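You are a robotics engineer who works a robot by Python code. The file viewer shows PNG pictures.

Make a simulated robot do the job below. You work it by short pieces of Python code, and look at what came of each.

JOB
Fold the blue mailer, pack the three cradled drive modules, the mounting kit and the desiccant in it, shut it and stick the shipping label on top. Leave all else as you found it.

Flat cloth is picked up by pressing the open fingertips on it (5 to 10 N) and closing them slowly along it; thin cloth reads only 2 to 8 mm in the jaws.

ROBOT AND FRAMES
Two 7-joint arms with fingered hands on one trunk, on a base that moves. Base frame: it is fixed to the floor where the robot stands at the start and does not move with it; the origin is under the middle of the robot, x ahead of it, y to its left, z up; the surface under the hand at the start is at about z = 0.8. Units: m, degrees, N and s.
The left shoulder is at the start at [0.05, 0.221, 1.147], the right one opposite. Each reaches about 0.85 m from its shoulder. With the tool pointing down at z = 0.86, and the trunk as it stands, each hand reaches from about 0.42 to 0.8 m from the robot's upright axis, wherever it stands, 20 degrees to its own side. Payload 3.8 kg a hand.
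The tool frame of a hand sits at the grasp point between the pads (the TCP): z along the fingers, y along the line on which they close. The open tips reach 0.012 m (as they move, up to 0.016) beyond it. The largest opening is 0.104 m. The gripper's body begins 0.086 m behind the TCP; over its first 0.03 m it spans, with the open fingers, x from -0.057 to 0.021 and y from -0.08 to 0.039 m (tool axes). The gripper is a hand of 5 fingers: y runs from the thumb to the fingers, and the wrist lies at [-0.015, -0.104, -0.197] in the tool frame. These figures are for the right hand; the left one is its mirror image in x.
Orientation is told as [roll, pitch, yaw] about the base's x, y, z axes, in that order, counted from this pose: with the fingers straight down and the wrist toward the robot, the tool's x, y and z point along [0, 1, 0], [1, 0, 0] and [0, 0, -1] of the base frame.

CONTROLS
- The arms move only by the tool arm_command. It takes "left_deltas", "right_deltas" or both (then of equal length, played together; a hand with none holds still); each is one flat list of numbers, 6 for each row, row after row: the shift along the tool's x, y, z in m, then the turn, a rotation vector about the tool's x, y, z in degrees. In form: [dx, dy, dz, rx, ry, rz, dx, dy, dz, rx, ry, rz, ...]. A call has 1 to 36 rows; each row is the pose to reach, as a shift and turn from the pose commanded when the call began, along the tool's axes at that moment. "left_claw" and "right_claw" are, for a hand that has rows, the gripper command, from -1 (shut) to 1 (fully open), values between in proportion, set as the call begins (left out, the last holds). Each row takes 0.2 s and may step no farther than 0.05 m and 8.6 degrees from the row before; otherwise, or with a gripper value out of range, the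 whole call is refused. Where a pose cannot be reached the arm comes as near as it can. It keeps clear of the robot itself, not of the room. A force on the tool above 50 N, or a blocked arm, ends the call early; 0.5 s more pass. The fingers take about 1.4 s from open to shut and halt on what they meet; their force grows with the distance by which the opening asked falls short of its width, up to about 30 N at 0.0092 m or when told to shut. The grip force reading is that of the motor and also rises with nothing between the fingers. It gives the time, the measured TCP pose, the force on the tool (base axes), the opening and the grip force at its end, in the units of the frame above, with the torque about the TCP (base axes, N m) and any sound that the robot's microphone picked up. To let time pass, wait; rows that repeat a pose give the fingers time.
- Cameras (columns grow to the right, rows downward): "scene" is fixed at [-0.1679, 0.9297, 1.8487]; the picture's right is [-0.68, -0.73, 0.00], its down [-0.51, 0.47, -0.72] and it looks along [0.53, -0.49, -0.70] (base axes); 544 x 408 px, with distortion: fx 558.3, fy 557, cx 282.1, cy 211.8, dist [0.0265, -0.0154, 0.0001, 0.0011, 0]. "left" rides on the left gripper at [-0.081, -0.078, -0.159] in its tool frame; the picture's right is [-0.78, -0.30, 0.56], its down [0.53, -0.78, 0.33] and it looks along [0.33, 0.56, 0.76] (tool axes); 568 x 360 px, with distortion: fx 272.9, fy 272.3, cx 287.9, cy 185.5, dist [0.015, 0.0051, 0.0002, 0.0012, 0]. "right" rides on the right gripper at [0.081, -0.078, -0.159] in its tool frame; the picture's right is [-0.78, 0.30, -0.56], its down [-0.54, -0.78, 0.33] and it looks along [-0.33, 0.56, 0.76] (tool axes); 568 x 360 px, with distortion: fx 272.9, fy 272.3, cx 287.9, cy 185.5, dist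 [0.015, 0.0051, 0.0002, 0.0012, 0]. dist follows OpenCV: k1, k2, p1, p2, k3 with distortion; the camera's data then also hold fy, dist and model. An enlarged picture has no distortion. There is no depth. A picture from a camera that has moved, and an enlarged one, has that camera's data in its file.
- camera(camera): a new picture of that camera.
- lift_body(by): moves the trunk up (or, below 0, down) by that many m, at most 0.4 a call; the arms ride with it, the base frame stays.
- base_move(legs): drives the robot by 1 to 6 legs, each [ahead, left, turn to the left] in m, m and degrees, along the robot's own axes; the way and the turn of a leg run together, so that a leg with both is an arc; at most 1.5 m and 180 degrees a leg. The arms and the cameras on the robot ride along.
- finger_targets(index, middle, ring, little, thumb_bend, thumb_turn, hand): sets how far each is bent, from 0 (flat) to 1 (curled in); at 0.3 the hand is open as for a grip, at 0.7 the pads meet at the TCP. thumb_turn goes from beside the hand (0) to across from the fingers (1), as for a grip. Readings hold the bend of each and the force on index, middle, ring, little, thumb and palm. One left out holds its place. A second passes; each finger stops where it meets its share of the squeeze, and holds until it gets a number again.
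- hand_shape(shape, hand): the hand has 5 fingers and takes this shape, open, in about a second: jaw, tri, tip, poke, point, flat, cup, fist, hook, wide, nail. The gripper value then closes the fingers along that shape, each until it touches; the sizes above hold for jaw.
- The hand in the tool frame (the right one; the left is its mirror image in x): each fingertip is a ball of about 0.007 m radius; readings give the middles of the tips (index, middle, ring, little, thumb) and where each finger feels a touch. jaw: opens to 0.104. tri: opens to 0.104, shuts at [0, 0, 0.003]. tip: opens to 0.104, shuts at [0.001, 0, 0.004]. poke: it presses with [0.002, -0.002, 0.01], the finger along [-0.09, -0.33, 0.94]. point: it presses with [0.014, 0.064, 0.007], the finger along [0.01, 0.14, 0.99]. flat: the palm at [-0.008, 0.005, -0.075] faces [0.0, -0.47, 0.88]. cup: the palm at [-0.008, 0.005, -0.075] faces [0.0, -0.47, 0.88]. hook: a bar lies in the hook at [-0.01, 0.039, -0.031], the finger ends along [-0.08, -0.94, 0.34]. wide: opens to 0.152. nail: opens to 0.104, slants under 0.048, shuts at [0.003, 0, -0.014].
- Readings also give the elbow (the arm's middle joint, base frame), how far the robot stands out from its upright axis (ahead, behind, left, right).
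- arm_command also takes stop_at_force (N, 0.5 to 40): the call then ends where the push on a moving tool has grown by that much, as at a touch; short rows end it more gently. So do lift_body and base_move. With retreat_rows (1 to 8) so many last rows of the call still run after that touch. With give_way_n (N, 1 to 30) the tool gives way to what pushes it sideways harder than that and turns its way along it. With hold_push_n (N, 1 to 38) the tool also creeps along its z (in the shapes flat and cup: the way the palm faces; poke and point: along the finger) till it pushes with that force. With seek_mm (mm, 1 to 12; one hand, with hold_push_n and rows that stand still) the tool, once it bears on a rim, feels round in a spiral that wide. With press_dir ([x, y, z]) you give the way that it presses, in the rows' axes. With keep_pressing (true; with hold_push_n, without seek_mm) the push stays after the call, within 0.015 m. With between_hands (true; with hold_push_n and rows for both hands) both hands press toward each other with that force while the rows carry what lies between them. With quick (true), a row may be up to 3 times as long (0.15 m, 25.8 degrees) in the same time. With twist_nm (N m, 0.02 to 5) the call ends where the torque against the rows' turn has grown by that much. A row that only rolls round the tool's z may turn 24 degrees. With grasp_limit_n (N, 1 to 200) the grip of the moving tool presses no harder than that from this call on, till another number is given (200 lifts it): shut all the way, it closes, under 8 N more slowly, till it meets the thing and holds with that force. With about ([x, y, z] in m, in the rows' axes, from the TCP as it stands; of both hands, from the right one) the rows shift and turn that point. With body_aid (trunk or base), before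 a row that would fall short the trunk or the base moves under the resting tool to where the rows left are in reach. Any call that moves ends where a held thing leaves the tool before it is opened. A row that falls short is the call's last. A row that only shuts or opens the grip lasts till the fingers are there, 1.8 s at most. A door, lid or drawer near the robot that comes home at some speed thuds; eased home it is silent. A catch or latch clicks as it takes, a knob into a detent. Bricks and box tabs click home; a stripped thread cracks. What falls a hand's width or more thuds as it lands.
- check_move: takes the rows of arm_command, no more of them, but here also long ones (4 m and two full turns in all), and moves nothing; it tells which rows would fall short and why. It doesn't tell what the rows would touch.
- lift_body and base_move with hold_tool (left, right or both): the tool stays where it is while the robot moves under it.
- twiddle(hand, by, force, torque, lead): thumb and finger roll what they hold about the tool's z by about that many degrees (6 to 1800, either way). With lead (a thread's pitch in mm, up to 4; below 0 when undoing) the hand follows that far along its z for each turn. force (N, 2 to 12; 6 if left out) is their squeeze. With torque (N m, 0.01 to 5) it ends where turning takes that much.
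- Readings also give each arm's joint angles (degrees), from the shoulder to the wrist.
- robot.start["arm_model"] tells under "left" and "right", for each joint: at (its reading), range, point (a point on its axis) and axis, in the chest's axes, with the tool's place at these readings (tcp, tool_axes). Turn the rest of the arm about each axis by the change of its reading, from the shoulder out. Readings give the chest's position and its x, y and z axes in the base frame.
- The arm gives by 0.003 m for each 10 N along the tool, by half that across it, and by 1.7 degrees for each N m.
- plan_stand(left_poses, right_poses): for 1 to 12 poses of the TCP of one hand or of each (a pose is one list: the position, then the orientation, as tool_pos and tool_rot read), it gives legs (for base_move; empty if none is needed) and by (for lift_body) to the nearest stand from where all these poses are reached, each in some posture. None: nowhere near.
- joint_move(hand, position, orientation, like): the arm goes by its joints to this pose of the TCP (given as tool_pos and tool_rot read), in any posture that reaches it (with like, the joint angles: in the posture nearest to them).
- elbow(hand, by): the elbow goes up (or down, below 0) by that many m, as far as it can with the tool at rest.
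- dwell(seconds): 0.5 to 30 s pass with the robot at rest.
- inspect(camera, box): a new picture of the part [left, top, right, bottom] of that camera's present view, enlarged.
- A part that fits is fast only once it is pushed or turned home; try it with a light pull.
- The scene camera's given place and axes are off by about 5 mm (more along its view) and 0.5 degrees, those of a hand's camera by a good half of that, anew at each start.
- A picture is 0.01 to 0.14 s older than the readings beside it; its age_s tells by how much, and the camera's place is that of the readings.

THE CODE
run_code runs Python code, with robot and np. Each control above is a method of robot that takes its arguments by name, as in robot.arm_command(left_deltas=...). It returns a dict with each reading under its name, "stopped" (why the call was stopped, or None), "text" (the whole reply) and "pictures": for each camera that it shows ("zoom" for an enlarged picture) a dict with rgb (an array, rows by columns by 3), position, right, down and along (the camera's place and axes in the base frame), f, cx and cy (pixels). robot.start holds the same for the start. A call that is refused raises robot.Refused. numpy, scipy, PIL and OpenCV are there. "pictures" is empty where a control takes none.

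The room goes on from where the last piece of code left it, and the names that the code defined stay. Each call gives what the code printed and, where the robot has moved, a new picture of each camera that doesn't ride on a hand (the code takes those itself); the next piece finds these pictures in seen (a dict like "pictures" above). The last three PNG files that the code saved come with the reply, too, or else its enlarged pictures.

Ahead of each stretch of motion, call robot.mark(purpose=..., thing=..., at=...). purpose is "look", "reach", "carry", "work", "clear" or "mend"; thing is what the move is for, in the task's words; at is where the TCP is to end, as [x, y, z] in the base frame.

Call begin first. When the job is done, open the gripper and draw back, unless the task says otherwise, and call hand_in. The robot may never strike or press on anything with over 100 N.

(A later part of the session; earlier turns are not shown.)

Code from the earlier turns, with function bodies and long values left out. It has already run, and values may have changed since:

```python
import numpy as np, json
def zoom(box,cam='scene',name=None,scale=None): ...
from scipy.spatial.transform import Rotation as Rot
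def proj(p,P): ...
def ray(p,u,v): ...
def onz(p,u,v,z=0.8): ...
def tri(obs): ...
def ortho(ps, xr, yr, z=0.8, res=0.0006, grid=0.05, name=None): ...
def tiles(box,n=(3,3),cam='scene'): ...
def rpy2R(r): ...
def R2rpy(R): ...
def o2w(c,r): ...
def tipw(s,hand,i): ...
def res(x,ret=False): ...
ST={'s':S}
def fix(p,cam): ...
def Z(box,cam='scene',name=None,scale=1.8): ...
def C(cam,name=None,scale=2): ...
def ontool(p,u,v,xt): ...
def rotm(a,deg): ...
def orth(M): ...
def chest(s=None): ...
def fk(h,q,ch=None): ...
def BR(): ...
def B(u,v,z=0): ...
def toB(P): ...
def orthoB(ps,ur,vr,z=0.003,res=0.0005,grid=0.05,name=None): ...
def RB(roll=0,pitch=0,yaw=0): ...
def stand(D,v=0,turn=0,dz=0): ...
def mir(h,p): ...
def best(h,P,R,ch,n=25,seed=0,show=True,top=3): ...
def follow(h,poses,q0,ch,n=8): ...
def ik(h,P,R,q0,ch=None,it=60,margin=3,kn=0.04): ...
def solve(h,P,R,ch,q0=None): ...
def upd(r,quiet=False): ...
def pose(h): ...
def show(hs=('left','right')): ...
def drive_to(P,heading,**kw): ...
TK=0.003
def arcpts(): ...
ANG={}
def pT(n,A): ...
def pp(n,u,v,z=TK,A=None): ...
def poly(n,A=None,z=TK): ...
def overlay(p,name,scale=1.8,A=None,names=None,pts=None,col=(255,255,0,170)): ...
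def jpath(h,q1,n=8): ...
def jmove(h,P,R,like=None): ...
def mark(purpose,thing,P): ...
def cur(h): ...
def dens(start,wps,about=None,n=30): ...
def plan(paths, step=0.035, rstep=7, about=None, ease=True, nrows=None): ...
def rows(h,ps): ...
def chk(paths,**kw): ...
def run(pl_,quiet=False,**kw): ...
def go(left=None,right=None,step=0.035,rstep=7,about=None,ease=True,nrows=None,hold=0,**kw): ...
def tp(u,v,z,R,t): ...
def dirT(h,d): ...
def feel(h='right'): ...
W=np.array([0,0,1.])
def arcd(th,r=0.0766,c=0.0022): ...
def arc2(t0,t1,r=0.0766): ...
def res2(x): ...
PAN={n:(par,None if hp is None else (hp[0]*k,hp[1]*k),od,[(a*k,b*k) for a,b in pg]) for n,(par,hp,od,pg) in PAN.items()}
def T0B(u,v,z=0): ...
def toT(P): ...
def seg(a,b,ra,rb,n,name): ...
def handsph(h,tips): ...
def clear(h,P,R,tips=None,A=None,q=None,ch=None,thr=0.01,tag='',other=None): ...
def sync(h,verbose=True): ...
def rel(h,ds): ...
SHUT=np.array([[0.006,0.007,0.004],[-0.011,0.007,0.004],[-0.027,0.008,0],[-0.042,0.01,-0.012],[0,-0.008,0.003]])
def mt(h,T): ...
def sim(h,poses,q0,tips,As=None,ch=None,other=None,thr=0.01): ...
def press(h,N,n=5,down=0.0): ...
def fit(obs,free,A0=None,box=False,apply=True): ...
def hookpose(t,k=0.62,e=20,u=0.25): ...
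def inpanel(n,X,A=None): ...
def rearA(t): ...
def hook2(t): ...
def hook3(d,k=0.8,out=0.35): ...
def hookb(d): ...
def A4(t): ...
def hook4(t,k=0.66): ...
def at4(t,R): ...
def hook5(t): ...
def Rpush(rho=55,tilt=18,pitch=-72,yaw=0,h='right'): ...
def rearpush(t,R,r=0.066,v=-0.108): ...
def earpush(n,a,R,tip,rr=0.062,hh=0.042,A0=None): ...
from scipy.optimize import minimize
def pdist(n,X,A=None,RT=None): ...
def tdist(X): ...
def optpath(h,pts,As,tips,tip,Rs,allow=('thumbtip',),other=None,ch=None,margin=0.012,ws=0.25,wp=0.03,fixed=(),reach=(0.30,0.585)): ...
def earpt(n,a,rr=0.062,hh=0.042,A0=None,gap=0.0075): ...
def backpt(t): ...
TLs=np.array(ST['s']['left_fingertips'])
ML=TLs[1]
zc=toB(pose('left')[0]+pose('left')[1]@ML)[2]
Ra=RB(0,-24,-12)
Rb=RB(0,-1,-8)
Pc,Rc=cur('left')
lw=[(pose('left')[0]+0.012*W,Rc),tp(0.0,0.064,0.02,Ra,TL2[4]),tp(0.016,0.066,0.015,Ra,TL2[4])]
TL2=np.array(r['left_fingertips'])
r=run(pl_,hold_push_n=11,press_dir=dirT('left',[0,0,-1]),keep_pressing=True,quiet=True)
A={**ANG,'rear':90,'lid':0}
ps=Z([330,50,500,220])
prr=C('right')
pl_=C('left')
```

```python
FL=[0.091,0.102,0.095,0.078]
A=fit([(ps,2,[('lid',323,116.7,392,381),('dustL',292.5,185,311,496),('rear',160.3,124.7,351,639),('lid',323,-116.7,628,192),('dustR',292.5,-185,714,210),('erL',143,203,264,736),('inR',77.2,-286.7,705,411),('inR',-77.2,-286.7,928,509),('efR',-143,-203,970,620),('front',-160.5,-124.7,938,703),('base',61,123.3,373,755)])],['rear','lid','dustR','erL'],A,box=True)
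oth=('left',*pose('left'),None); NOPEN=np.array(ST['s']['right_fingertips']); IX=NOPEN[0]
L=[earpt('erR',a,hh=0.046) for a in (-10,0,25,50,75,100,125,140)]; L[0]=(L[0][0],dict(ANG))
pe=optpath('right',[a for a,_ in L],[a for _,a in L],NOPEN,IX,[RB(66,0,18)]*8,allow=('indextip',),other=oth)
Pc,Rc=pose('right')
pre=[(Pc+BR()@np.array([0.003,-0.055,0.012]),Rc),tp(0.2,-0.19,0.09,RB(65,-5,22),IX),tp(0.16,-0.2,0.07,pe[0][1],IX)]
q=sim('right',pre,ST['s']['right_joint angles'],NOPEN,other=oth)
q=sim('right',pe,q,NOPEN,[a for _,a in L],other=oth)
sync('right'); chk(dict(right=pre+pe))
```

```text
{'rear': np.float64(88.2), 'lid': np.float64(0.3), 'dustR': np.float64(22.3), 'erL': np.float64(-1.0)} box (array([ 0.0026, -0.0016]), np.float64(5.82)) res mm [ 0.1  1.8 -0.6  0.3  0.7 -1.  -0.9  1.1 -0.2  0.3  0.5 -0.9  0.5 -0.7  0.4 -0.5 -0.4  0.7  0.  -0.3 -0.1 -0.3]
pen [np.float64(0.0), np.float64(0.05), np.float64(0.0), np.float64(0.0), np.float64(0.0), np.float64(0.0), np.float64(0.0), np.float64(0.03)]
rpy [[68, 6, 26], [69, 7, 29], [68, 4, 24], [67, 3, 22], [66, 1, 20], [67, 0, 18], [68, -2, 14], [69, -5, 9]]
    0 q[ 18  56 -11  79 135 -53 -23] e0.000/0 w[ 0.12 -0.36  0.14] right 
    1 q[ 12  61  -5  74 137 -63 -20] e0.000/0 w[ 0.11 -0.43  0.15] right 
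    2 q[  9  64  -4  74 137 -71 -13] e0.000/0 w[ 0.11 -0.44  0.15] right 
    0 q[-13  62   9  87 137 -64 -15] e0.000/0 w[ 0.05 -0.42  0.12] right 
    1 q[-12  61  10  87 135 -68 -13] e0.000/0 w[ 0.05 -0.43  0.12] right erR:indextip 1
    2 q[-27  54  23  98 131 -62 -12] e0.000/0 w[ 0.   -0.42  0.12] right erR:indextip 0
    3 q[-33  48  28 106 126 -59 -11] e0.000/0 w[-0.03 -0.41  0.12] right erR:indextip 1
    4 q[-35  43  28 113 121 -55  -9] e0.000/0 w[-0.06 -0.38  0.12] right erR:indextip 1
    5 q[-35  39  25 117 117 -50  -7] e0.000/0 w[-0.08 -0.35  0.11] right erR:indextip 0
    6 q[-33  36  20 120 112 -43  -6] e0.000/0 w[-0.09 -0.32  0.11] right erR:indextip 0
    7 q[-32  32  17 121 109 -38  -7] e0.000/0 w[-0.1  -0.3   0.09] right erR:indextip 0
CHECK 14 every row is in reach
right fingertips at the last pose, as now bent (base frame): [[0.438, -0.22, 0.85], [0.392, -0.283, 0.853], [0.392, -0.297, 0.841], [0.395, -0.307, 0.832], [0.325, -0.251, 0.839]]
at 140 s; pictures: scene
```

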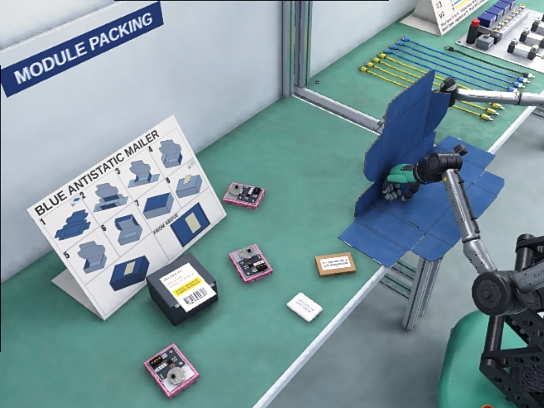

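```python
mark('reach','right rear ear of the blue mailer',pe[0][0])
go(right=pre+[pe[0]],quiet=True); sync('right')
mark('work','fold the right rear ear in',pe[6][0])
r=go(right=pe[1:7],step=0.014,hold=4,quiet=True); feel(); feel('left')
A={**ANG,'erR':125}; overlay(C('left'),'a.png',2,A=A); overlay(C('right'),'b.png',2,A=A)
sync('right')
r=go(right=[pe[5],pe[4],pe[3]],step=0.02,quiet=True); feel()
A={**ANG,'erR':85}; prr=C('right'); overlay(prr,'c.png',2,A=A)
```

```text
right tcpB [-0.0257 -0.1114  0.0489] rpyB [67.5 -2.3 13.6] F [ 0.1 -0.5  0.3] open 0.0909 ff [0.6, 0.0, 0.0, 0.1, 0.0, 0.0] q [-39.  47.  19. 121. 125. -34. -13.]
    idx [ 0.0204 -0.0948  0.0503] mid [-0.0177 -0.1576  0.0594] thumb [-0.0842 -0.1236  0.0451]
    touch [[0.0038, 0.055, 0.0109], None, None, None, None] tips [0.0015, 0.0487, 0.0051] [-0.0006, -0.0598, 0.0022] T [ 0.01 -0.03 -0.03]
left tcpB [0.0311 0.0631 0.0154] rpyB [-0.2 -1.1 -7.6] F [-2.8 -0.1 12.8] open 0.0091 ff [0.0, 0.5, 0.0, 0.1, 11.9, 0.1] q [ 35.   6. -48. 103.   9. -81.  26.]
    idx [0.0431 0.056  0.0115] mid [0.0443 0.0723 0.0117] thumb [0.0175 0.0646 0.0127]
    touch [None, [0.0118, 0.0491, -0.0308], None, None, [-0.0038, -0.0161, 0.0119]] tips [-0.0054, 0.0128, 0.0042] [-0.0003, -0.0137, 0.0024] T [-0.    0.18  0.  ]
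right tcpB [-0.0082 -0.1936  0.053 ] rpyB [66.9  2.5 21.8] F [-1.1 -1.2 -0.7] open 0.0983 ff [0.0, 0.0, 0.0, 0.0, 0.0, 0.1] q [-37.  53.  28. 107. 133. -55. -15.]
    idx [ 0.0453 -0.1702  0.049 ] mid [ 0.0072 -0.2377  0.0642] thumb [-0.0644 -0.2141  0.0542]
    touch None tips [-0.0006, 0.0584, 0.0023] [-0.0006, -0.0598, 0.0022] T [ 0.    0.03 -0.06]
at 149 s; pictures: scene, a.png, b.png, c.png
```

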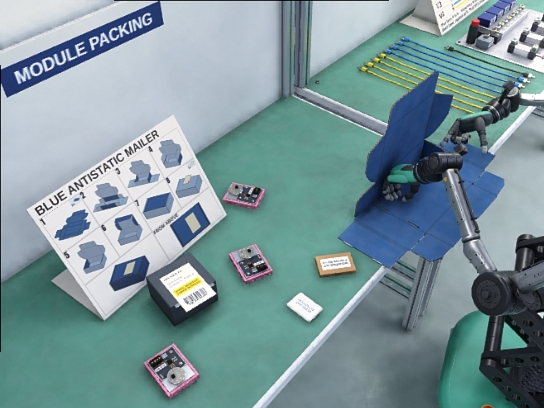

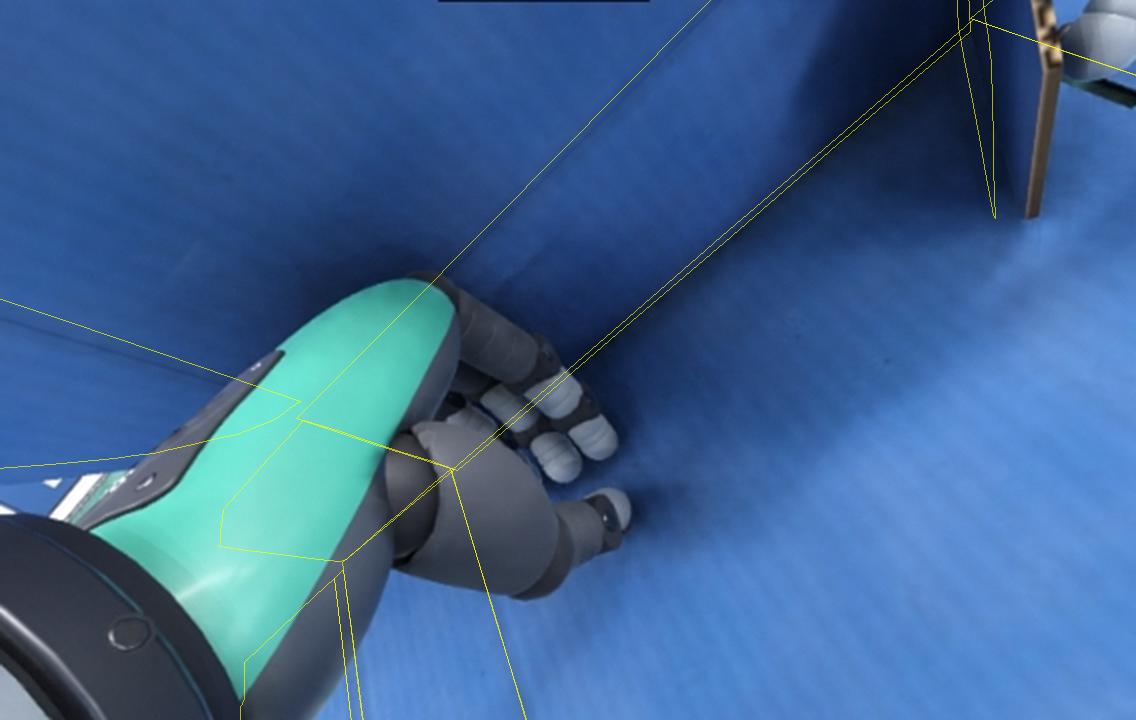

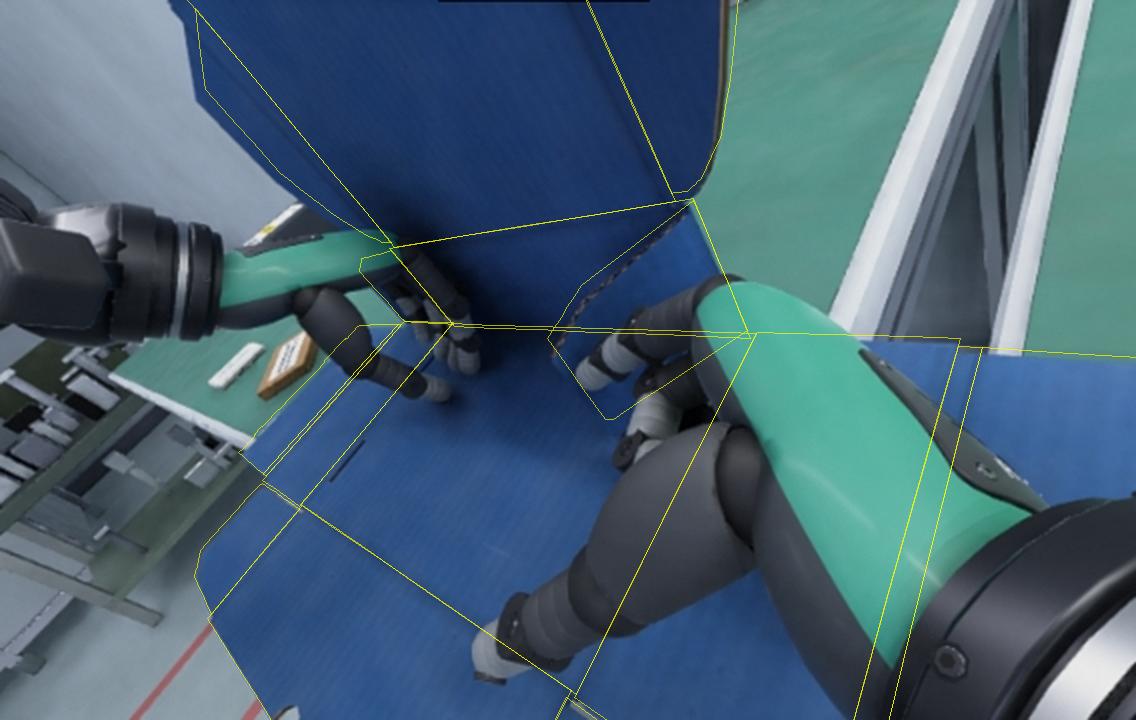

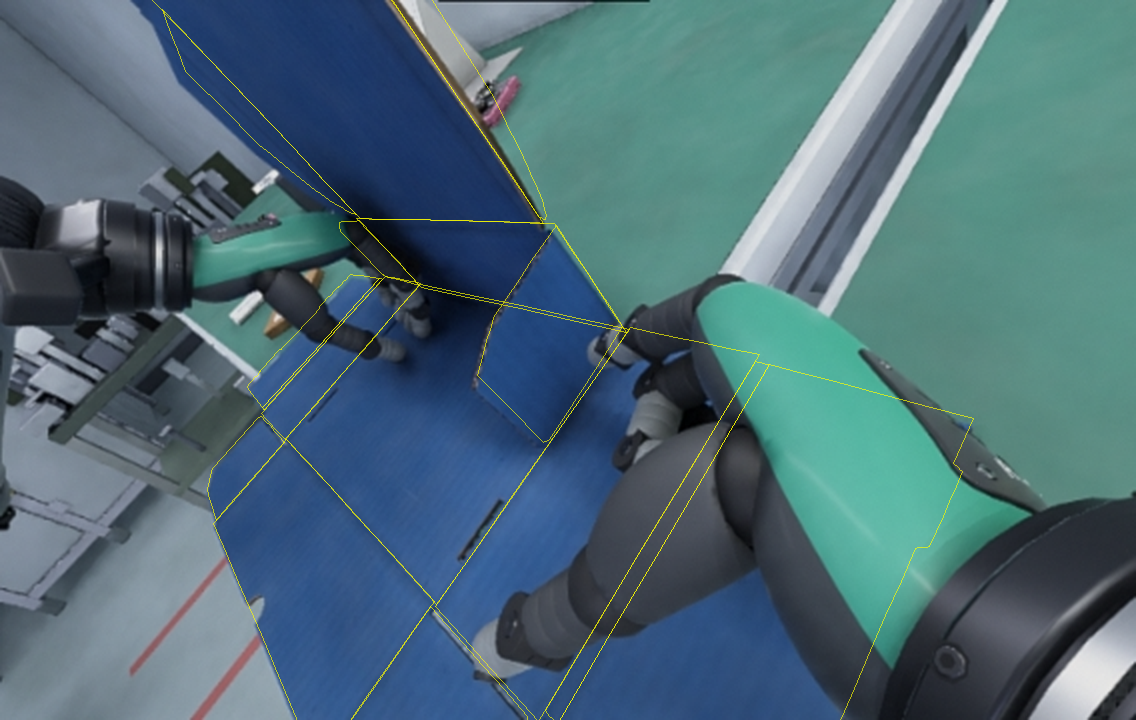

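```python
p=Z([215,100,345,290],'right',name='a.png'); print(p['rgb'].shape)
p2=Z([380,0,568,130],'left',name='b.png'); p3=Z([410,135,470,180],name='c.png')
```

```text
(357, 568, 3)
at 149 s; pictures: a.png, b.png, c.png
```

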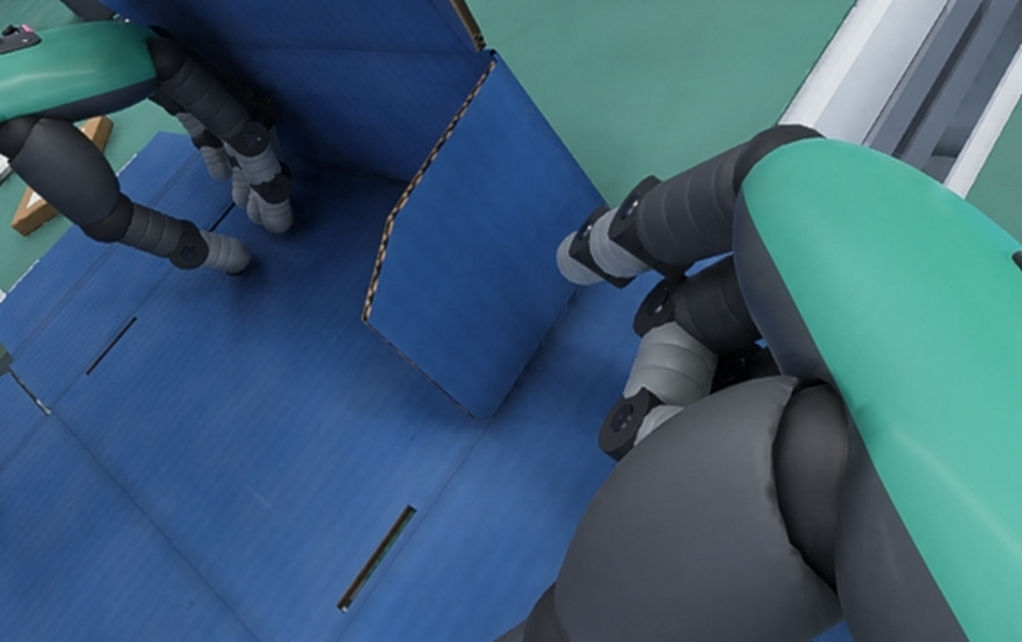

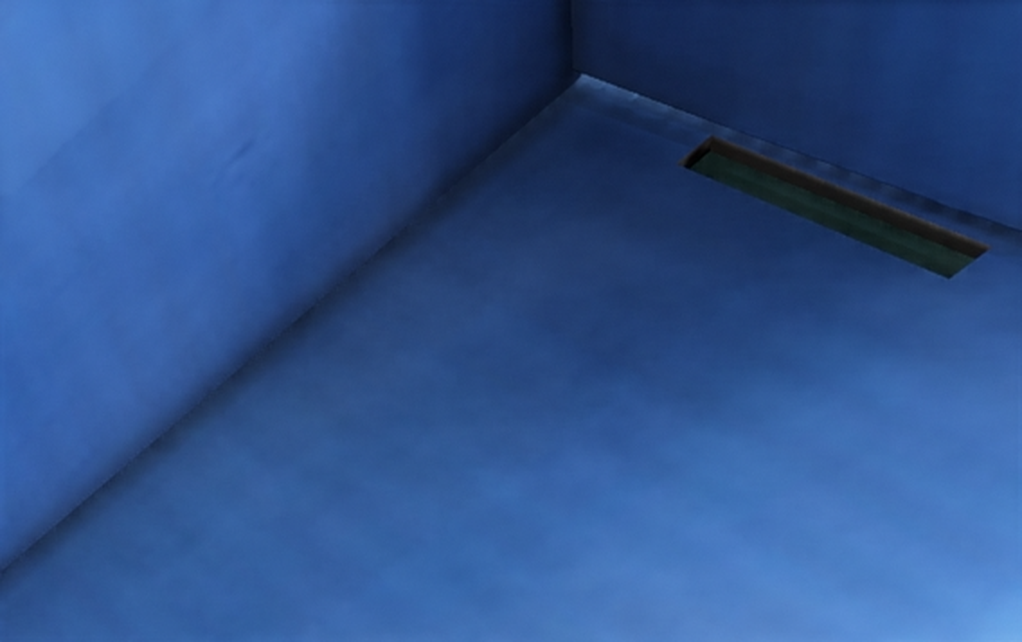

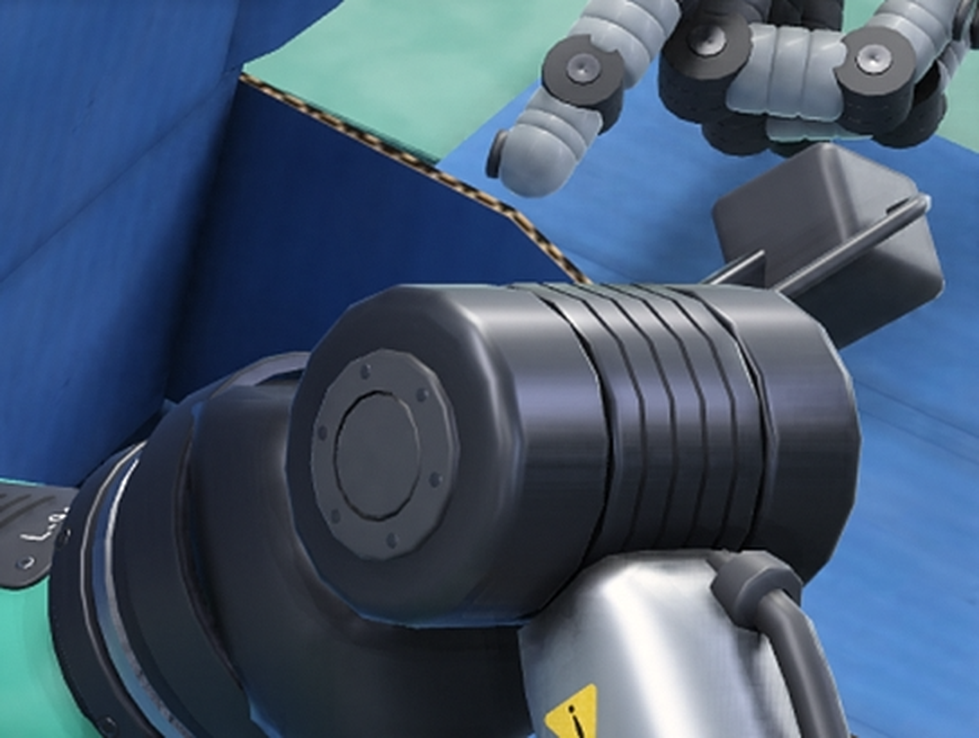

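```python
ANG['erR']=88.5; ANG['rear']=90
def body():
    x,y,hd=ST['s']['robot x, y, heading']; Rb=rotm([0,0,1],hd)
    return [(np.array([x,y,0])+Rb@[0.05,yy,z],0.13) for yy in (-0.07,0.07) for z in (0.7,0.8,0.9,1.0,1.1)]
OBST=body()
def frontpt(t,r=0.064,v=-0.07): A={**ANG,'front':t}; return pp('front',-0.0835-r,v,-0.0078,A),A
oth=('left',*pose('left'),None); NOPEN=np.array(ST['s']['right_fingertips']); TH=NOPEN[4]
tl=(0,20,45,70,95,110,125)
L=[frontpt(t) for t in tl]
for R0g in (RB(45,-35,25),RB(20,-60,60)):
    pf=optpath('right',[a for a,_ in L],[a for _,a in L],NOPEN,TH,[R0g]*7,other=oth)
    pre=[tp(-0.13,-0.24,0.045,pose('right')[1],TH),tp(-0.19,-0.16,0.02,pf[0][1],TH),tp(-0.18,-0.09,-0.014,pf[0][1],TH)]
    q=sim('right',pre,ST['s']['right_joint angles'],NOPEN,other=oth)
    q=sim('right',pf,q,NOPEN,[a for _,a in L],other=oth)
    sync('right'); chk(dict(right=pre+pf))
```

```text
pen [np.float64(0.44), np.float64(0.31), np.float64(0.32), np.float64(0.64), np.float64(0.9), np.float64(0.12), np.float64(0.0)]
rpy [[28, -26, 56], [34, -21, 54], [42, -14, 52], [46, -11, 52], [34, -23, 45], [31, -32, 44], [32, -32, 42]]
    0 q[-47  41  37 113 129 -62 -17] e0.000/0 w[-0.1  -0.43  0.11] right 
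    1 q[-52  26  31 140 106 -59 -53] e0.000/0 w[-0.17 -0.31  0.15] right 
    2 q[-41  30  12 137  91 -49 -46] e0.000/0 w[-0.16 -0.24  0.12] right front:thumb 4
    0 q[-31  33   7 134  87 -49 -38] e0.000/0 w[-0.12 -0.22  0.13] right front:thumbtip -6
    1 q[-26  37   7 134  88 -52 -26] e0.000/0 w[-0.1  -0.22  0.15] right front:thumbtip -6
    2 q[-18  42   6 130  93 -57 -14] e0.000/0 w[-0.07 -0.22  0.16] right front:thumbtip -6; OTHER:palm-cam 24
    3 q[-10  45   3 126  96 -60  -9] e0.000/0 w[-0.04 -0.22  0.18] right front:thumbtip -6; OTHER:palm-cam 24
    4 q[-19  41  11 134  88 -49 -14] e0.000/0 w[-0.07 -0.23  0.19] right front:thumbtip -4; OTHER:palm-cam 23
    5 q[-22  36  13 134  91 -44 -26] e0.000/0 w[-0.08 -0.24  0.18] right front:thumbtip 1
    6 q[-19  36  12 130  92 -44 -27] e0.000/0 w[-0.07 -0.24  0.17] right front:thumbtip 1
CHECK 22 every row is in reach
right fingertips at the last pose, as now bent (base frame): [[0.411, -0.143, 0.923], [0.389, -0.218, 0.921], [0.401, -0.232, 0.918], [0.411, -0.242, 0.917], [0.344, -0.217, 0.86]]
pen [np.float64(0.31), np.float64(0.34), np.float64(1.12), np.float64(0.2), np.float64(0.0), np.float64(0.0), np.float64(0.0)]
rpy [[12, -33, 79], [17, -36, 79], [19, -45, 79], [-24, -75, 93], [61, -79, 5], [49, -73, 18], [43, -72, 25]]
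    0 q[-47  41  37 113 129 -62 -17] e0.000/0 w[-0.1  -0.43  0.11] right 
    1 q[-49  24  31 140 108 -70 -73] e0.000/0 w[-0.16 -0.31  0.16] right 
    2 q[-39  27  12 137  95 -60 -69] e0.000/0 w[-0.15 -0.24  0.12] right front:thumb 8
    0 q[-29  30   7 134  93 -58 -62] e0.000/0 w[-0.12 -0.22  0.13] right front:thumbtip -6
    1 q[-26  32   9 133 100 -62 -60] e0.000/0 w[-0.1  -0.23  0.14] right front:thumbtip -6
    2 q[-25  30  12 130 111 -66 -65] e0.000/0 w[-0.09 -0.24  0.14] right front:thumbtip -8; OTHER:middle-cam 24
    3 q[ -36    0   19  128  130  -72 -110] e0.000/0 w[-0.17 -0.27  0.06] right front:thumbtip 1; OTHER:indextip-cam 23
    4 q[ -32   -2   18  122  138  -67 -103] e0.000/0 w[-0.16 -0.26  0.04] right front:thumbtip 1; OTHER:indextip-cam 23
    5 q[-30   3  18 124 135 -59 -95] e0.000/0 w[-0.14 -0.26  0.06] right front:thumbtip 1; OTHER:indextip-cam 24
    6 q[-27   6  18 121 133 -58 -94] e0.000/0 w[-0.12 -0.26  0.06] right front:thumbtip 1
CHECK 30 every row is in reach
right fingertips at the last pose, as now bent (base frame): [[0.376, -0.199, 0.972], [0.356, -0.257, 0.923], [0.368, -0.27, 0.918], [0.377, -0.281, 0.916], [0.344, -0.217, 0.86]]
at 149 s; pictures: scene
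```

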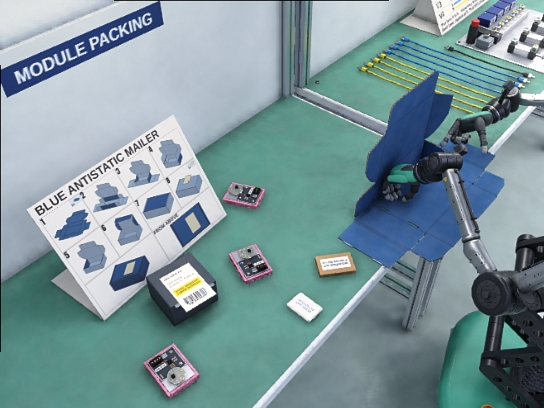

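```python
_hs=handsph
def handsph(h,tips):
    c,r,nm=_hs(h,tips); nm=list(nm)
    for i in range(len(nm)-1):
        if nm[i].endswith('tip') and nm[i+1]==nm[i]: nm[i]=nm[i][:-3]+'dist'
    return c,r,nm
import inspect as _i
def optpath(h,pts,As,tips,tip,Rs,allow=('thumbtip',),other=None,ch=None,margin=0.012,ws=0.25,wp=0.03,fixed=(),reach=(0.27,0.585),sweeps=3):
    c,r,nm=handsph(h,mt(h,tips)); tip=mir(h,tip); base=[a[:-3] for a in allow]
    m=np.array([(-0.0005 if (n.endswith('dist') and n[:-4] in base) else 0.004 if n in base else margin) for n in nm]); use=np.array([n not in allow for n in nm])
    RTs=[{n:pT(n,A) for n in PAN} for A in As]; sh=fk(h,np.zeros(7),ch)[2][1]; wr=mir(h,[-0.015,-0.104,-0.197])
    if other is not None:
        h2,P2,R2,t2=other; c2,r2,_=handsph(h2,ST['s'][h2+'_fingertips'] if t2 is None else t2); X2=P2+c2@R2.T
    def pen(i,R):
        P=pts[i]-R@tip; X=(P+c@R.T)[use]; d=tdist(X)
        for n in PAN: d=np.minimum(d,pdist(n,X,RT=RTs[i][n]))
        if other is not None: d=np.minimum(d,(np.linalg.norm(X[:,None]-X2[None],axis=2)-r2).min(1)-0.012)
        for oc,orr in OBST: d=np.minimum(d,np.linalg.norm(X-oc,axis=1)-orr)
        v=np.maximum(0,m[use]-(d-r[use])); L=np.linalg.norm(P+R@wr-sh)
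        return (v**2).sum()*2e4+max(0,L-reach[1])**2*2e4+max(0,reach[0]-L)**2*2e4
    Rs=list(Rs); Rp_=list(Rs); ang=lambda a,b:Rot.from_matrix(a@b.T).magnitude()
    for sweep in range(sweeps):
        for i in range(len(pts)):
            if i in fixed: continue
            def f(x):
                R=Rot.from_rotvec(x).as_matrix()@Rs[i]
                return pen(i,R)+wp*ang(R,Rp_[i])**2*10+ws*10*sum(ang(R,Rs[j])**2 for j in (i-1,i+1) if 0<=j<len(pts))
            s=minimize(f,np.zeros(3),method='Nelder-Mead',options=dict(initial_simplex=np.vstack([np.zeros(3),0.2*np.eye(3)]),maxfev=60,xatol=0.01,fatol=0.002)); Rs[i]=Rot.from_rotvec(s.x).as_matrix()@Rs[i]
    print('pen',[round(float(pen(i,Rs[i])),2) for i in range(len(pts))]); print('rpy',[np.round(R2rpy(BR().T@R)).astype(int).tolist() for R in Rs])
    return [(p-R@tip,R) for p,R in zip(pts,Rs)]
L=[frontpt(t,v=-0.085) for t in tl]
Rg=[Rpush(rho,0,pit,yaw) for rho,pit,yaw in ((15,-92,-35),(15,-90,-35),(15,-85,-35),(15,-80,-35),(15,-74,-35),(15,-72,-35),(15,-70,-35))]
pf=optpath('right',[a for a,_ in L],[a for _,a in L],NOPEN,TH,Rg,other=oth)
pre=[tp(-0.13,-0.24,0.045,Rpush(60,10,-85,-10),TH),tp(-0.19,-0.17,0.02,Rpush(30,3,-90,-28),TH),tp(-0.18,-0.11,-0.016,pf[0][1],TH)]
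q=sim('right',pre,ST['s']['right_joint angles'],NOPEN,other=oth)
q=sim('right',pf,q,NOPEN,[a for _,a in L],other=oth)
sync('right'); chk(dict(right=pre+pf))
```

```text
pen [0.18, 3.31, 0.37, 0.0, 0.0, 0.0, 0.0]
rpy [[-128, -51, -174], [-9, -53, 92], [-65, -72, 129], [-22, -80, 83], [20, -78, 40], [31, -74, 28], [32, -73, 27]]
    0 q[-40  13  40 112 140 -67 -46] e0.000/0 w[-0.18 -0.44  0.05] right 
    1 q[-42 -19  38 114 143 -86 -86] e0.000/0 w[-0.29 -0.34 -0.02] right 
    2 q[ -33   11    7   93  152 -112 -169] e0.008/4 w[-0.22 -0.28 -0.11] right 
    0 q[ -26    9    6   90  150 -112 -168] e0.000/0 w[-0.19 -0.26 -0.11] right front:thumbtip 1; efR:thumb 9
    1 q[ -45   34   14  132  130  -54 -108] e0.000/0 w[-0.16 -0.27  0.1 ] right front:thumbdist -8
    2 q[ -44    8   15  124  143  -75 -137] e0.000/0 w[-0.21 -0.28  0.03] right front:thumb 0
    3 q[ -43    6   16  127  145  -65 -124] e0.000/0 w[-0.2  -0.27  0.05] right front:thumbtip 1
    4 q[ -39    6   17  128  143  -57 -114] e0.000/0 w[-0.18 -0.27  0.06] right front:thumbtip 1; OTHER:indextip-cam 24
    5 q[ -37    7   17  128  141  -52 -108] e0.000/0 w[-0.17 -0.27  0.07] right front:thumbtip 1
    6 q[ -33    7   17  125  139  -51 -105] e0.000/0 w[-0.15 -0.27  0.06] right front:thumbtip 1
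CHECK 41 every row is in reach
right fingertips at the last pose, as now bent (base frame): [[0.375, -0.214, 0.973], [0.349, -0.271, 0.925], [0.358, -0.285, 0.921], [0.366, -0.297, 0.919], [0.346, -0.232, 0.86]]
at 149 s; pictures: scene
```

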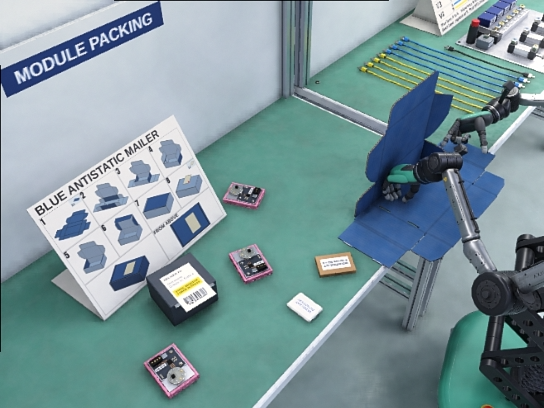

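```python
def seat(h,n,u,v,A,R,tips,ti,parts,side=-1,gap=0.0005):
    c,r,nm=handsph(h,mt(h,tips)); m=np.array([a in parts for a in nm]); tip=mir(h,tips[ti])
    for z in np.arange(0.0075,0.06,0.0005):
        P=pp(n,u,v,-z if side<0 else TK+z,A)-R@tip
        if (pdist(n,(P+c@R.T)[m],A)-r[m]).min()>=-gap: break
    return (P,R)
THP=('thumb','thumbdist','thumbtip')
Rf=Rpush(12,0,-76,-35); print(R2rpy(BR().T@Rf))
tl=(0,15,30,45,60,75,90,105,122)
As=[{**ANG,'front':t} for t in tl]
pf=[seat('right','front',-0.0835-0.063,-0.08,A,Rf,NOPEN,4,THP) for A in As]
print([np.round(inpanel('front',P+R@TH,A)[2],3) for (P,R),A in zip(pf,As)])
X0=toB(pf[0][0]+Rf@TH)
pre=[tp(-0.125,-0.235,0.047,Rpush(60,12,-82,-10),TH),tp(-0.185,-0.17,0.022,Rpush(25,3,-78,-28),TH),tp(X0[0]-0.024,X0[1]-0.035,X0[2]+0.012,Rf,TH),(pf[0][0]-0.004*W,Rf)]
q=sim('right',pre,ST['s']['right_joint angles'],NOPEN,other=oth)
q=sim('right',pf,q,NOPEN,As,other=oth)
sync('right'); chk(dict(right=pre+pf))
```

```text
[ 41.3031 -71.6393  15.1757]
[np.float64(-0.039), np.float64(-0.026), np.float64(-0.017), np.float64(-0.01), np.float64(-0.008), np.float64(-0.007), np.float64(-0.007), np.float64(-0.008), np.float64(-0.008)]
    0 q[-41  16  40 114 137 -65 -44] e0.000/0 w[-0.17 -0.43  0.07] right 
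    1 q[-44 -14  37 121 136 -81 -86] e0.000/0 w[-0.27 -0.36  0.02] right 
    2 q[ -42  -19   28  115  131  -82 -110] e0.000/0 w[-0.28 -0.29 -0.03] right 
    3 q[ -39  -15   21  112  131  -75 -114] e0.000/0 w[-0.25 -0.26 -0.04] right front:thumbbase -3; efR:palm -2
    0 q[ -40  -12   19  113  133  -73 -116] e0.000/0 w[-0.25 -0.26 -0.04] right front:thumbbase -4; efR:thumbbase -1
    1 q[ -45  -11   17  120  135  -69 -115] e0.000/0 w[-0.26 -0.26 -0.01] right front:thumb -0; efR:thumbbase 4
    2 q[ -47   -9   16  125  137  -65 -113] e0.000/0 w[-0.25 -0.26  0.02] right front:thumb -0; efR:thumb 9
    3 q[ -47   -7   16  129  137  -62 -111] e0.000/0 w[-0.24 -0.26  0.04] right front:thumb -0
    4 q[ -46   -5   16  131  137  -58 -109] e0.000/0 w[-0.23 -0.26  0.05] right front:thumbtip 1
    5 q[ -44   -3   17  132  137  -55 -107] e0.000/0 w[-0.21 -0.26  0.06] right front:thumbtip 0
    6 q[ -41   -2   17  131  136  -53 -105] e0.000/0 w[-0.2  -0.26  0.07] right front:thumbtip 0
    7 q[ -38    0   17  130  136  -51 -103] e0.000/0 w[-0.18 -0.26  0.07] right front:thumbtip 0
    8 q[ -34    1   17  127  135  -51 -102] e0.000/0 w[-0.16 -0.26  0.06] right front:thumbtip 1
CHECK 20 every row is in reach
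right fingertips at the last pose, as now bent (base frame): [[0.377, -0.214, 0.972], [0.346, -0.268, 0.924], [0.355, -0.283, 0.919], [0.362, -0.295, 0.917], [0.342, -0.228, 0.86]]
at 149 s; pictures: scene
```

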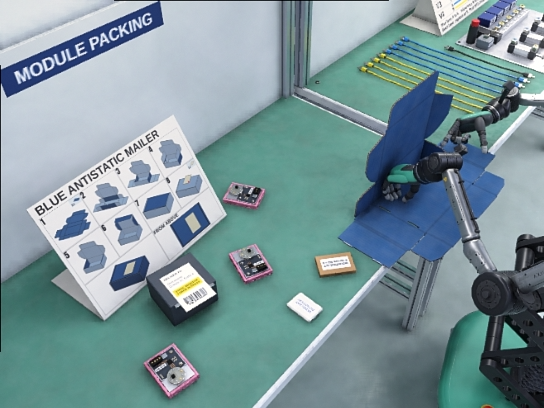

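```python
for rho,pit,yaw in ((-8,-76,-36),(0,-74,-42)):
    Rf=Rpush(rho,0,pit,yaw); print(R2rpy(BR().T@Rf))
    pf=[seat('right','front',-0.0835-(0.068-0.005*min(1,A['front']/60)),-0.072,A,Rf,NOPEN,4,THP) for A in As]
    print([float(np.round(inpanel('front',P+R@TH,A)[2],3)) for (P,R),A in zip(pf,As)])
    X0=toB(pf[0][0]+Rf@TH)
    pre=[tp(-0.125,-0.225,0.05,Rpush(55,12,-78,-12),TH),tp(-0.182,-0.15,0.035,Rpush(15,3,-72,-30),TH),tp(X0[0]-0.024,X0[1]-0.025,X0[2]+0.008,Rf,TH),(pf[0][0]-0.005*W,Rf)]
    q=sim('right',pre,ST['s']['right_joint angles'],NOPEN,other=oth)
    q=sim('right',pf,q,NOPEN,As,other=oth)
    sync('right'); chk(dict(right=pre+pf))
```

```text
[-30.1538 -73.9152  83.1699]
[-0.021, -0.015, -0.011, -0.008, -0.008, -0.007, -0.008, -0.008, -0.008]
    0 q[-41  16  39 116 136 -65 -47] e0.000/0 w[-0.16 -0.42  0.08] right 
    1 q[-48 -15  34 130 131 -78 -93] e0.000/0 w[-0.27 -0.33  0.06] right 
    2 q[ -47  -19   23  121  128  -85 -130] e0.000/0 w[-0.28 -0.27 -0.01] right 
    3 q[ -43  -15   17  117  128  -78 -133] e0.000/0 w[-0.26 -0.25 -0.02] right front:thumb 3
    0 q[ -45  -11   15  119  131  -75 -135] e0.000/0 w[-0.26 -0.25 -0.01] right front:thumb -0
    1 q[ -48   -9   14  124  132  -71 -134] e0.000/0 w[-0.26 -0.25  0.01] right front:thumb -0
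    2 q[ -50   -7   13  128  133  -68 -132] e0.000/0 w[-0.26 -0.25  0.03] right front:thumb -0
    3 q[ -49   -6   13  131  134  -65 -130] e0.000/0 w[-0.24 -0.25  0.05] right front:thumb 0
    4 q[ -48   -4   14  133  134  -62 -128] e0.000/0 w[-0.23 -0.25  0.06] right front:thumbtip 1
    5 q[ -45   -2   14  133  134  -59 -126] e0.000/0 w[-0.22 -0.25  0.07] right front:thumbtip 0; OTHER:indextip-cam 14
    6 q[ -42    0   15  133  134  -57 -124] e0.000/0 w[-0.2  -0.25  0.07] right front:thumbtip 1; OTHER:indextip-cam 2
    7 q[ -39    1   15  131  133  -55 -122] e0.000/0 w[-0.19 -0.25  0.07] right front:thumbtip 0; OTHER:indextip-cam -5
    8 q[ -35    2   15  128  133  -54 -121] e0.000/0 w[-0.17 -0.25  0.07] right front:thumbtip 1; OTHER:indextip-cam -1
CHECK 21 every row is in reach
right fingertips at the last pose, as now bent (base frame): [[0.342, -0.187, 0.973], [0.324, -0.249, 0.928], [0.334, -0.264, 0.928], [0.34, -0.276, 0.931], [0.341, -0.22, 0.86]]
[ -0. -74.  48.]
[-0.022, -0.015, -0.012, -0.008, -0.008, -0.007, -0.008, -0.008, -0.008]
    0 q[-41  16  39 116 136 -65 -47] e0.000/0 w[-0.16 -0.42  0.08] right 
    1 q[-48 -15  34 130 131 -78 -93] e0.000/0 w[-0.27 -0.33  0.06] right 
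    2 q[ -51  -20   19  122  132  -76 -129] e0.000/0 w[-0.3  -0.26 -0.  ] right 
    3 q[ -47  -15   14  119  132  -69 -132] e0.000/0 w[-0.28 -0.23 -0.02] right front:thumb 2
    0 q[ -48  -13   13  120  134  -67 -133] e0.000/0 w[-0.28 -0.23 -0.01] right front:thumb -0
    1 q[ -52  -11   11  126  136  -64 -132] e0.000/0 w[-0.28 -0.23  0.01] right front:thumb -0
    2 q[ -53   -9   11  130  136  -61 -131] e0.000/0 w[-0.27 -0.23  0.04] right front:thumb -0
    3 q[ -53   -8   11  133  136  -57 -129] e0.000/0 w[-0.26 -0.23  0.05] right front:thumb -0
    4 q[ -51   -6   11  135  136  -54 -127] e0.000/0 w[-0.25 -0.23  0.06] right front:thumbtip 1; OTHER:indextip-cam 19
    5 q[ -49   -4   12  136  136  -51 -124] e0.000/0 w[-0.23 -0.23  0.07] right front:thumbtip 0; OTHER:indextip-cam 9
    6 q[ -46   -3   12  135  135  -49 -122] e0.000/0 w[-0.22 -0.23  0.08] right front:thumbtip 1; OTHER:indextip-cam 4
    7 q[ -42   -1   13  134  134  -47 -120] e0.000/0 w[-0.2  -0.23  0.08] right front:thumbtip 0; OTHER:indextip-cam 6
    8 q[ -38    0   13  131  134  -46 -118] e0.000/0 w[-0.18 -0.23  0.07] right front:thumbtip 1; OTHER:indextip-cam 16
CHECK 21 every row is in reach
right fingertips at the last pose, as now bent (base frame): [[0.361, -0.193, 0.973], [0.33, -0.25, 0.929], [0.338, -0.267, 0.927], [0.344, -0.279, 0.928], [0.341, -0.22, 0.86]]
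at 149 s; pictures: scene
```

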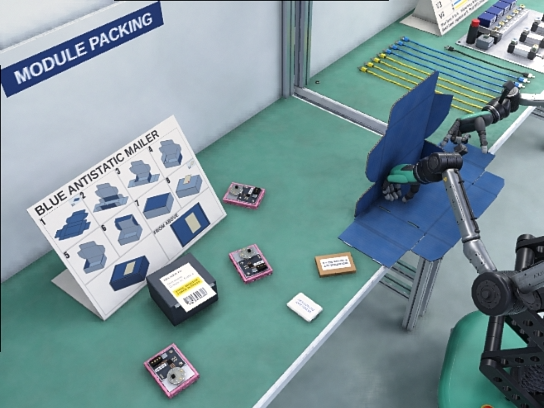

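```python
def frontpose(t,v=-0.094):
    A={**ANG,'front':t}; f=np.clip((t-30)/60,0,1); R=Rpush(-3+22*f,4*f,-75,-38+4*f)
    return seat('right','front',-0.0835-(0.068-0.005*min(1,t/60)),v,A,R,NOPEN,4,THP)
pf=[frontpose(t) for t in tl]; Rf=pf[0][1]; X0=toB(pf[0][0]+Rf@TH)
pre=[tp(-0.125,-0.225,0.05,Rpush(55,12,-78,-12),TH),tp(-0.184,-0.16,0.035,Rpush(15,3,-72,-30),TH),tp(X0[0]-0.024,X0[1]-0.022,X0[2]+0.006,Rf,TH),(pf[0][0]-0.006*W,Rf)]
q=sim('right',pre,ST['s']['right_joint angles'],NOPEN,other=oth,thr=0.005)
q=sim('right',pf,q,NOPEN,As,other=oth,thr=0.005)
sync('right'); c=chk(dict(right=pre+pf))
if 'every row' in c['text']:
    mark('reach','front wall of the blue mailer',pre[-1][0])
    go(right=pre,quiet=True,step=0.03); feel()
    mark('work','hold the blue mailer down',pose('left')[0]); press('left',21,3); feel('left')
    overlay(C('right'),'a.png',2); overlay(Z([400,130,530,250]),'b.png',2)
```

```text
0 q[-41  16  39 116 136 -65 -47] e0.000/0 w[-0.16 -0.42  0.08] right 
    1 q[-48 -14  36 129 132 -79 -92] e0.000/0 w[-0.27 -0.34  0.06] right 
    2 q[ -47  -20   26  120  130  -83 -125] e0.000/0 w[-0.29 -0.29 -0.01] right 
    3 q[ -44  -15   20  117  130  -77 -128] e0.000/0 w[-0.27 -0.26 -0.02] right front:thumb 3
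    0 q[ -46  -12   19  119  133  -74 -130] e0.000/0 w[-0.27 -0.26 -0.01] right front:thumb -0
    1 q[ -49  -11   17  124  135  -71 -129] e0.000/0 w[-0.27 -0.26  0.01] right front:thumb -0
    2 q[ -51   -9   17  128  136  -68 -127] e0.000/0 w[-0.26 -0.26  0.03] right front:thumb -0
    3 q[ -50   -6   17  131  137  -62 -120] e0.000/0 w[-0.25 -0.27  0.05] right front:thumb -0
    4 q[ -48   -3   18  133  137  -56 -112] e0.000/0 w[-0.23 -0.27  0.07] right front:thumbtip 0
    5 q[ -46    0   19  134  137  -51 -103] e0.000/0 w[-0.21 -0.27  0.08] right front:thumbtip 1
    6 q[-43   4  19 133 136 -46 -95] e0.000/0 w[-0.19 -0.27  0.08] right front:thumbtip 1
    7 q[-39   5  19 131 135 -45 -92] e0.000/0 w[-0.18 -0.27  0.08] right front:thumbtip 0
    8 q[-35   6  19 129 133 -45 -91] e0.000/0 w[-0.16 -0.27  0.08] right front:thumbtip 1
CHECK 22 every row is in reach
right fingertips at the last pose, as now bent (base frame): [[0.395, -0.225, 0.965], [0.357, -0.281, 0.924], [0.366, -0.296, 0.917], [0.373, -0.308, 0.915], [0.343, -0.242, 0.86]]
right tcpB [-0.1461 -0.0812  0.0303] rpyB [ -9.9 -74.6  61.6] F [ 0.1 -0.2  0.2] open 0.0983 ff [0.0, 0.0, 0.0, 0.0, 0.1, 0.1] q [ -48.   -2.   13.  117.  143.  -68. -137.]
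    idx [-0.1368 -0.0662  0.086 ] mid [-0.1686 -0.1224  0.0405] thumb [-0.1518 -0.0939 -0.0279]
    touch None tips [-0.0006, 0.0584, 0.0023] [-0.0006, -0.0598, 0.0022] T [-0.01 -0.02  0.03]
left tcpB [0.0318 0.062  0.0138] rpyB [-0.2 -1.3 -7.5] F [-3.2  0.5 21.1] open 0.0103 ff [0.0, 1.2, 0.1, 0.1, 21.8, 0.1] q [ 35.   6. -48. 102.   8. -81.  26.]
    idx [0.0439 0.0549 0.0099] mid [0.0461 0.0713 0.0095] thumb [0.0193 0.0649 0.0102]
    touch [None, [0.0122, 0.05, -0.0313], None, None, [-0.0021, -0.0155, 0.0122]] tips [-0.0054, 0.0128, 0.0042] [0.0013, -0.0129, 0.0033] T [-0.01  0.34  0.  ]
at 154 s; pictures: scene, a.png, b.png
```

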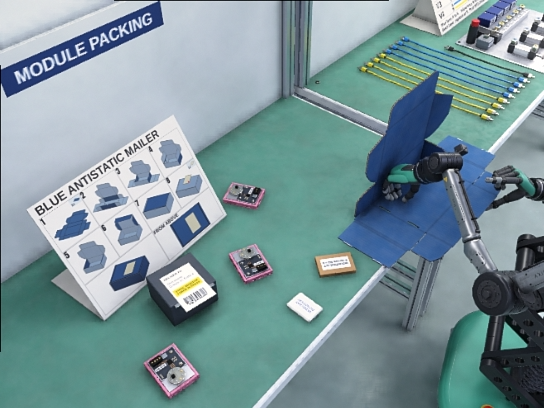

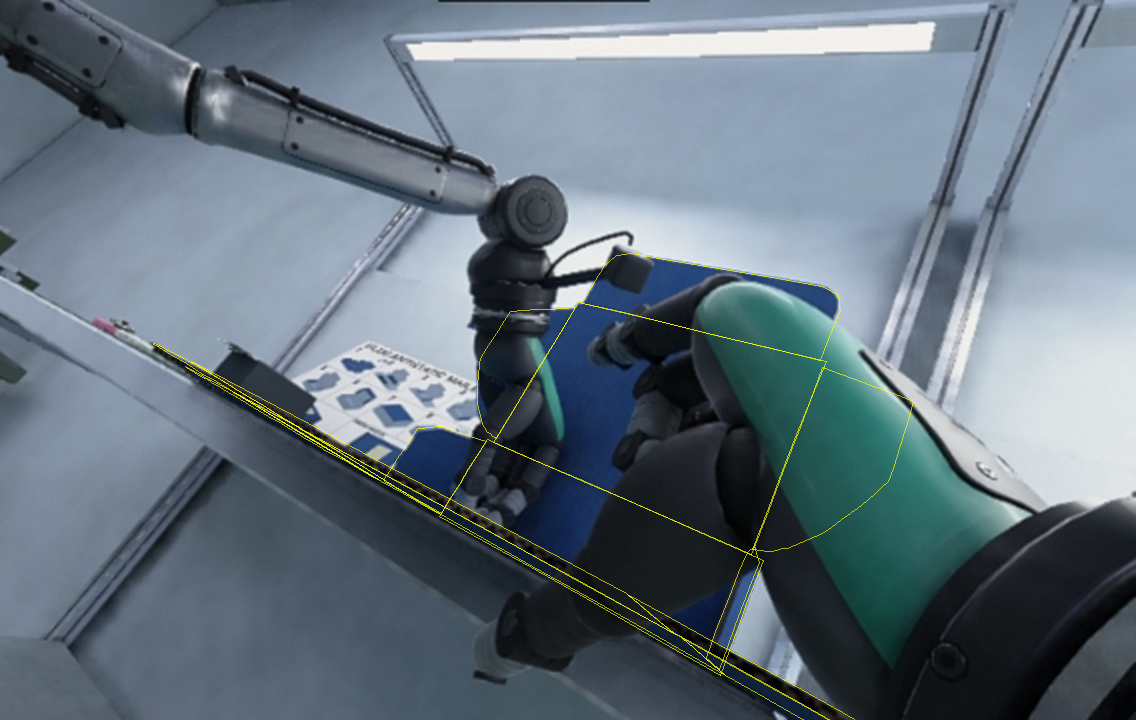

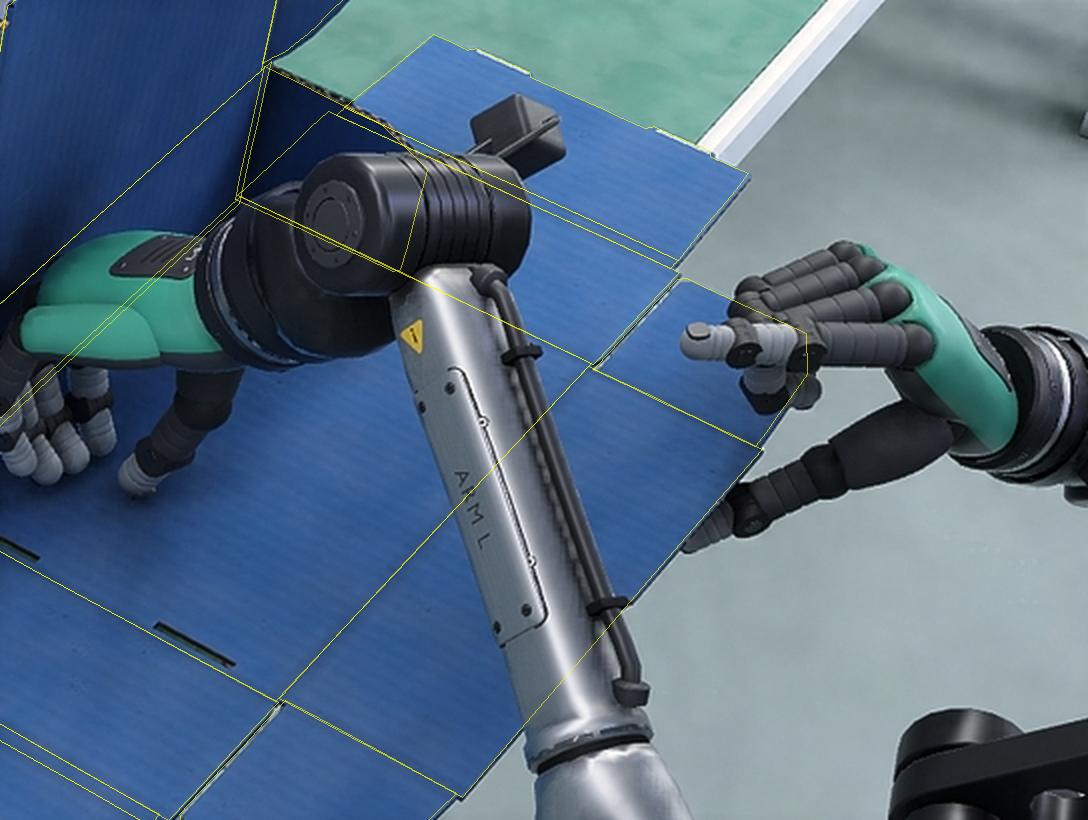

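```python
sync('right')
pf=[frontpose(t) for t in (0,10,20,32,45,58,70,82,94,106,116,124)]
mark('work','fold the front wall up',pf[-1][0])
r=go(right=pf,step=0.013,rstep=4,hold=2,quiet=True); feel(); feel('left')
A={**ANG,'front':122}; ps=Z([400,130,530,250]); overlay(ps,'a.png',2,A=A); prr=C('right'); overlay(prr,'b.png',2,A=A)
```

```text
off target right [-0.0039  0.0018  0.002 ]
right tcpB [-0.0347 -0.0882  0.115 ] rpyB [ 46.7 -63.   11.6] F [-3.9  0.3  1.9] open 0.0979 ff [0.0, 0.0, 0.1, 0.1, 4.1, 0.0] q [-38.  14.  17. 129. 144. -40. -98.]
    idx [-0.0073 -0.0813  0.1661] mid [-0.051  -0.1324  0.1247] thumb [-0.0599 -0.0909  0.0637]
    touch [None, None, None, None, [-0.0054, -0.0618, 0.0077]] tips [-0.0006, 0.0584, 0.0023] [0.0011, -0.0571, 0.0024] T [ 0.01  0.27 -0.01]
left tcpB [0.0338 0.0626 0.0149] rpyB [-0.2 -1.6 -7.5] F [ 1.5 -0.3 22.6] open 0.0108 ff [0.0, 0.0, 0.1, 0.0, 21.6, 0.0] q [ 35.   6. -48. 102.   8. -80.  26.]
    idx [0.0459 0.0555 0.0111] mid [0.0472 0.0718 0.0111] thumb [0.0234 0.0648 0.0114]
    touch [None, None, None, None, [-0.0045, -0.0145, 0.0119]] tips [-0.0054, 0.0128, 0.0042] [0.0009, -0.0107, 0.0032] T [-0.06  0.31  0.  ]
at 158 s; pictures: scene, a.png, b.png
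```

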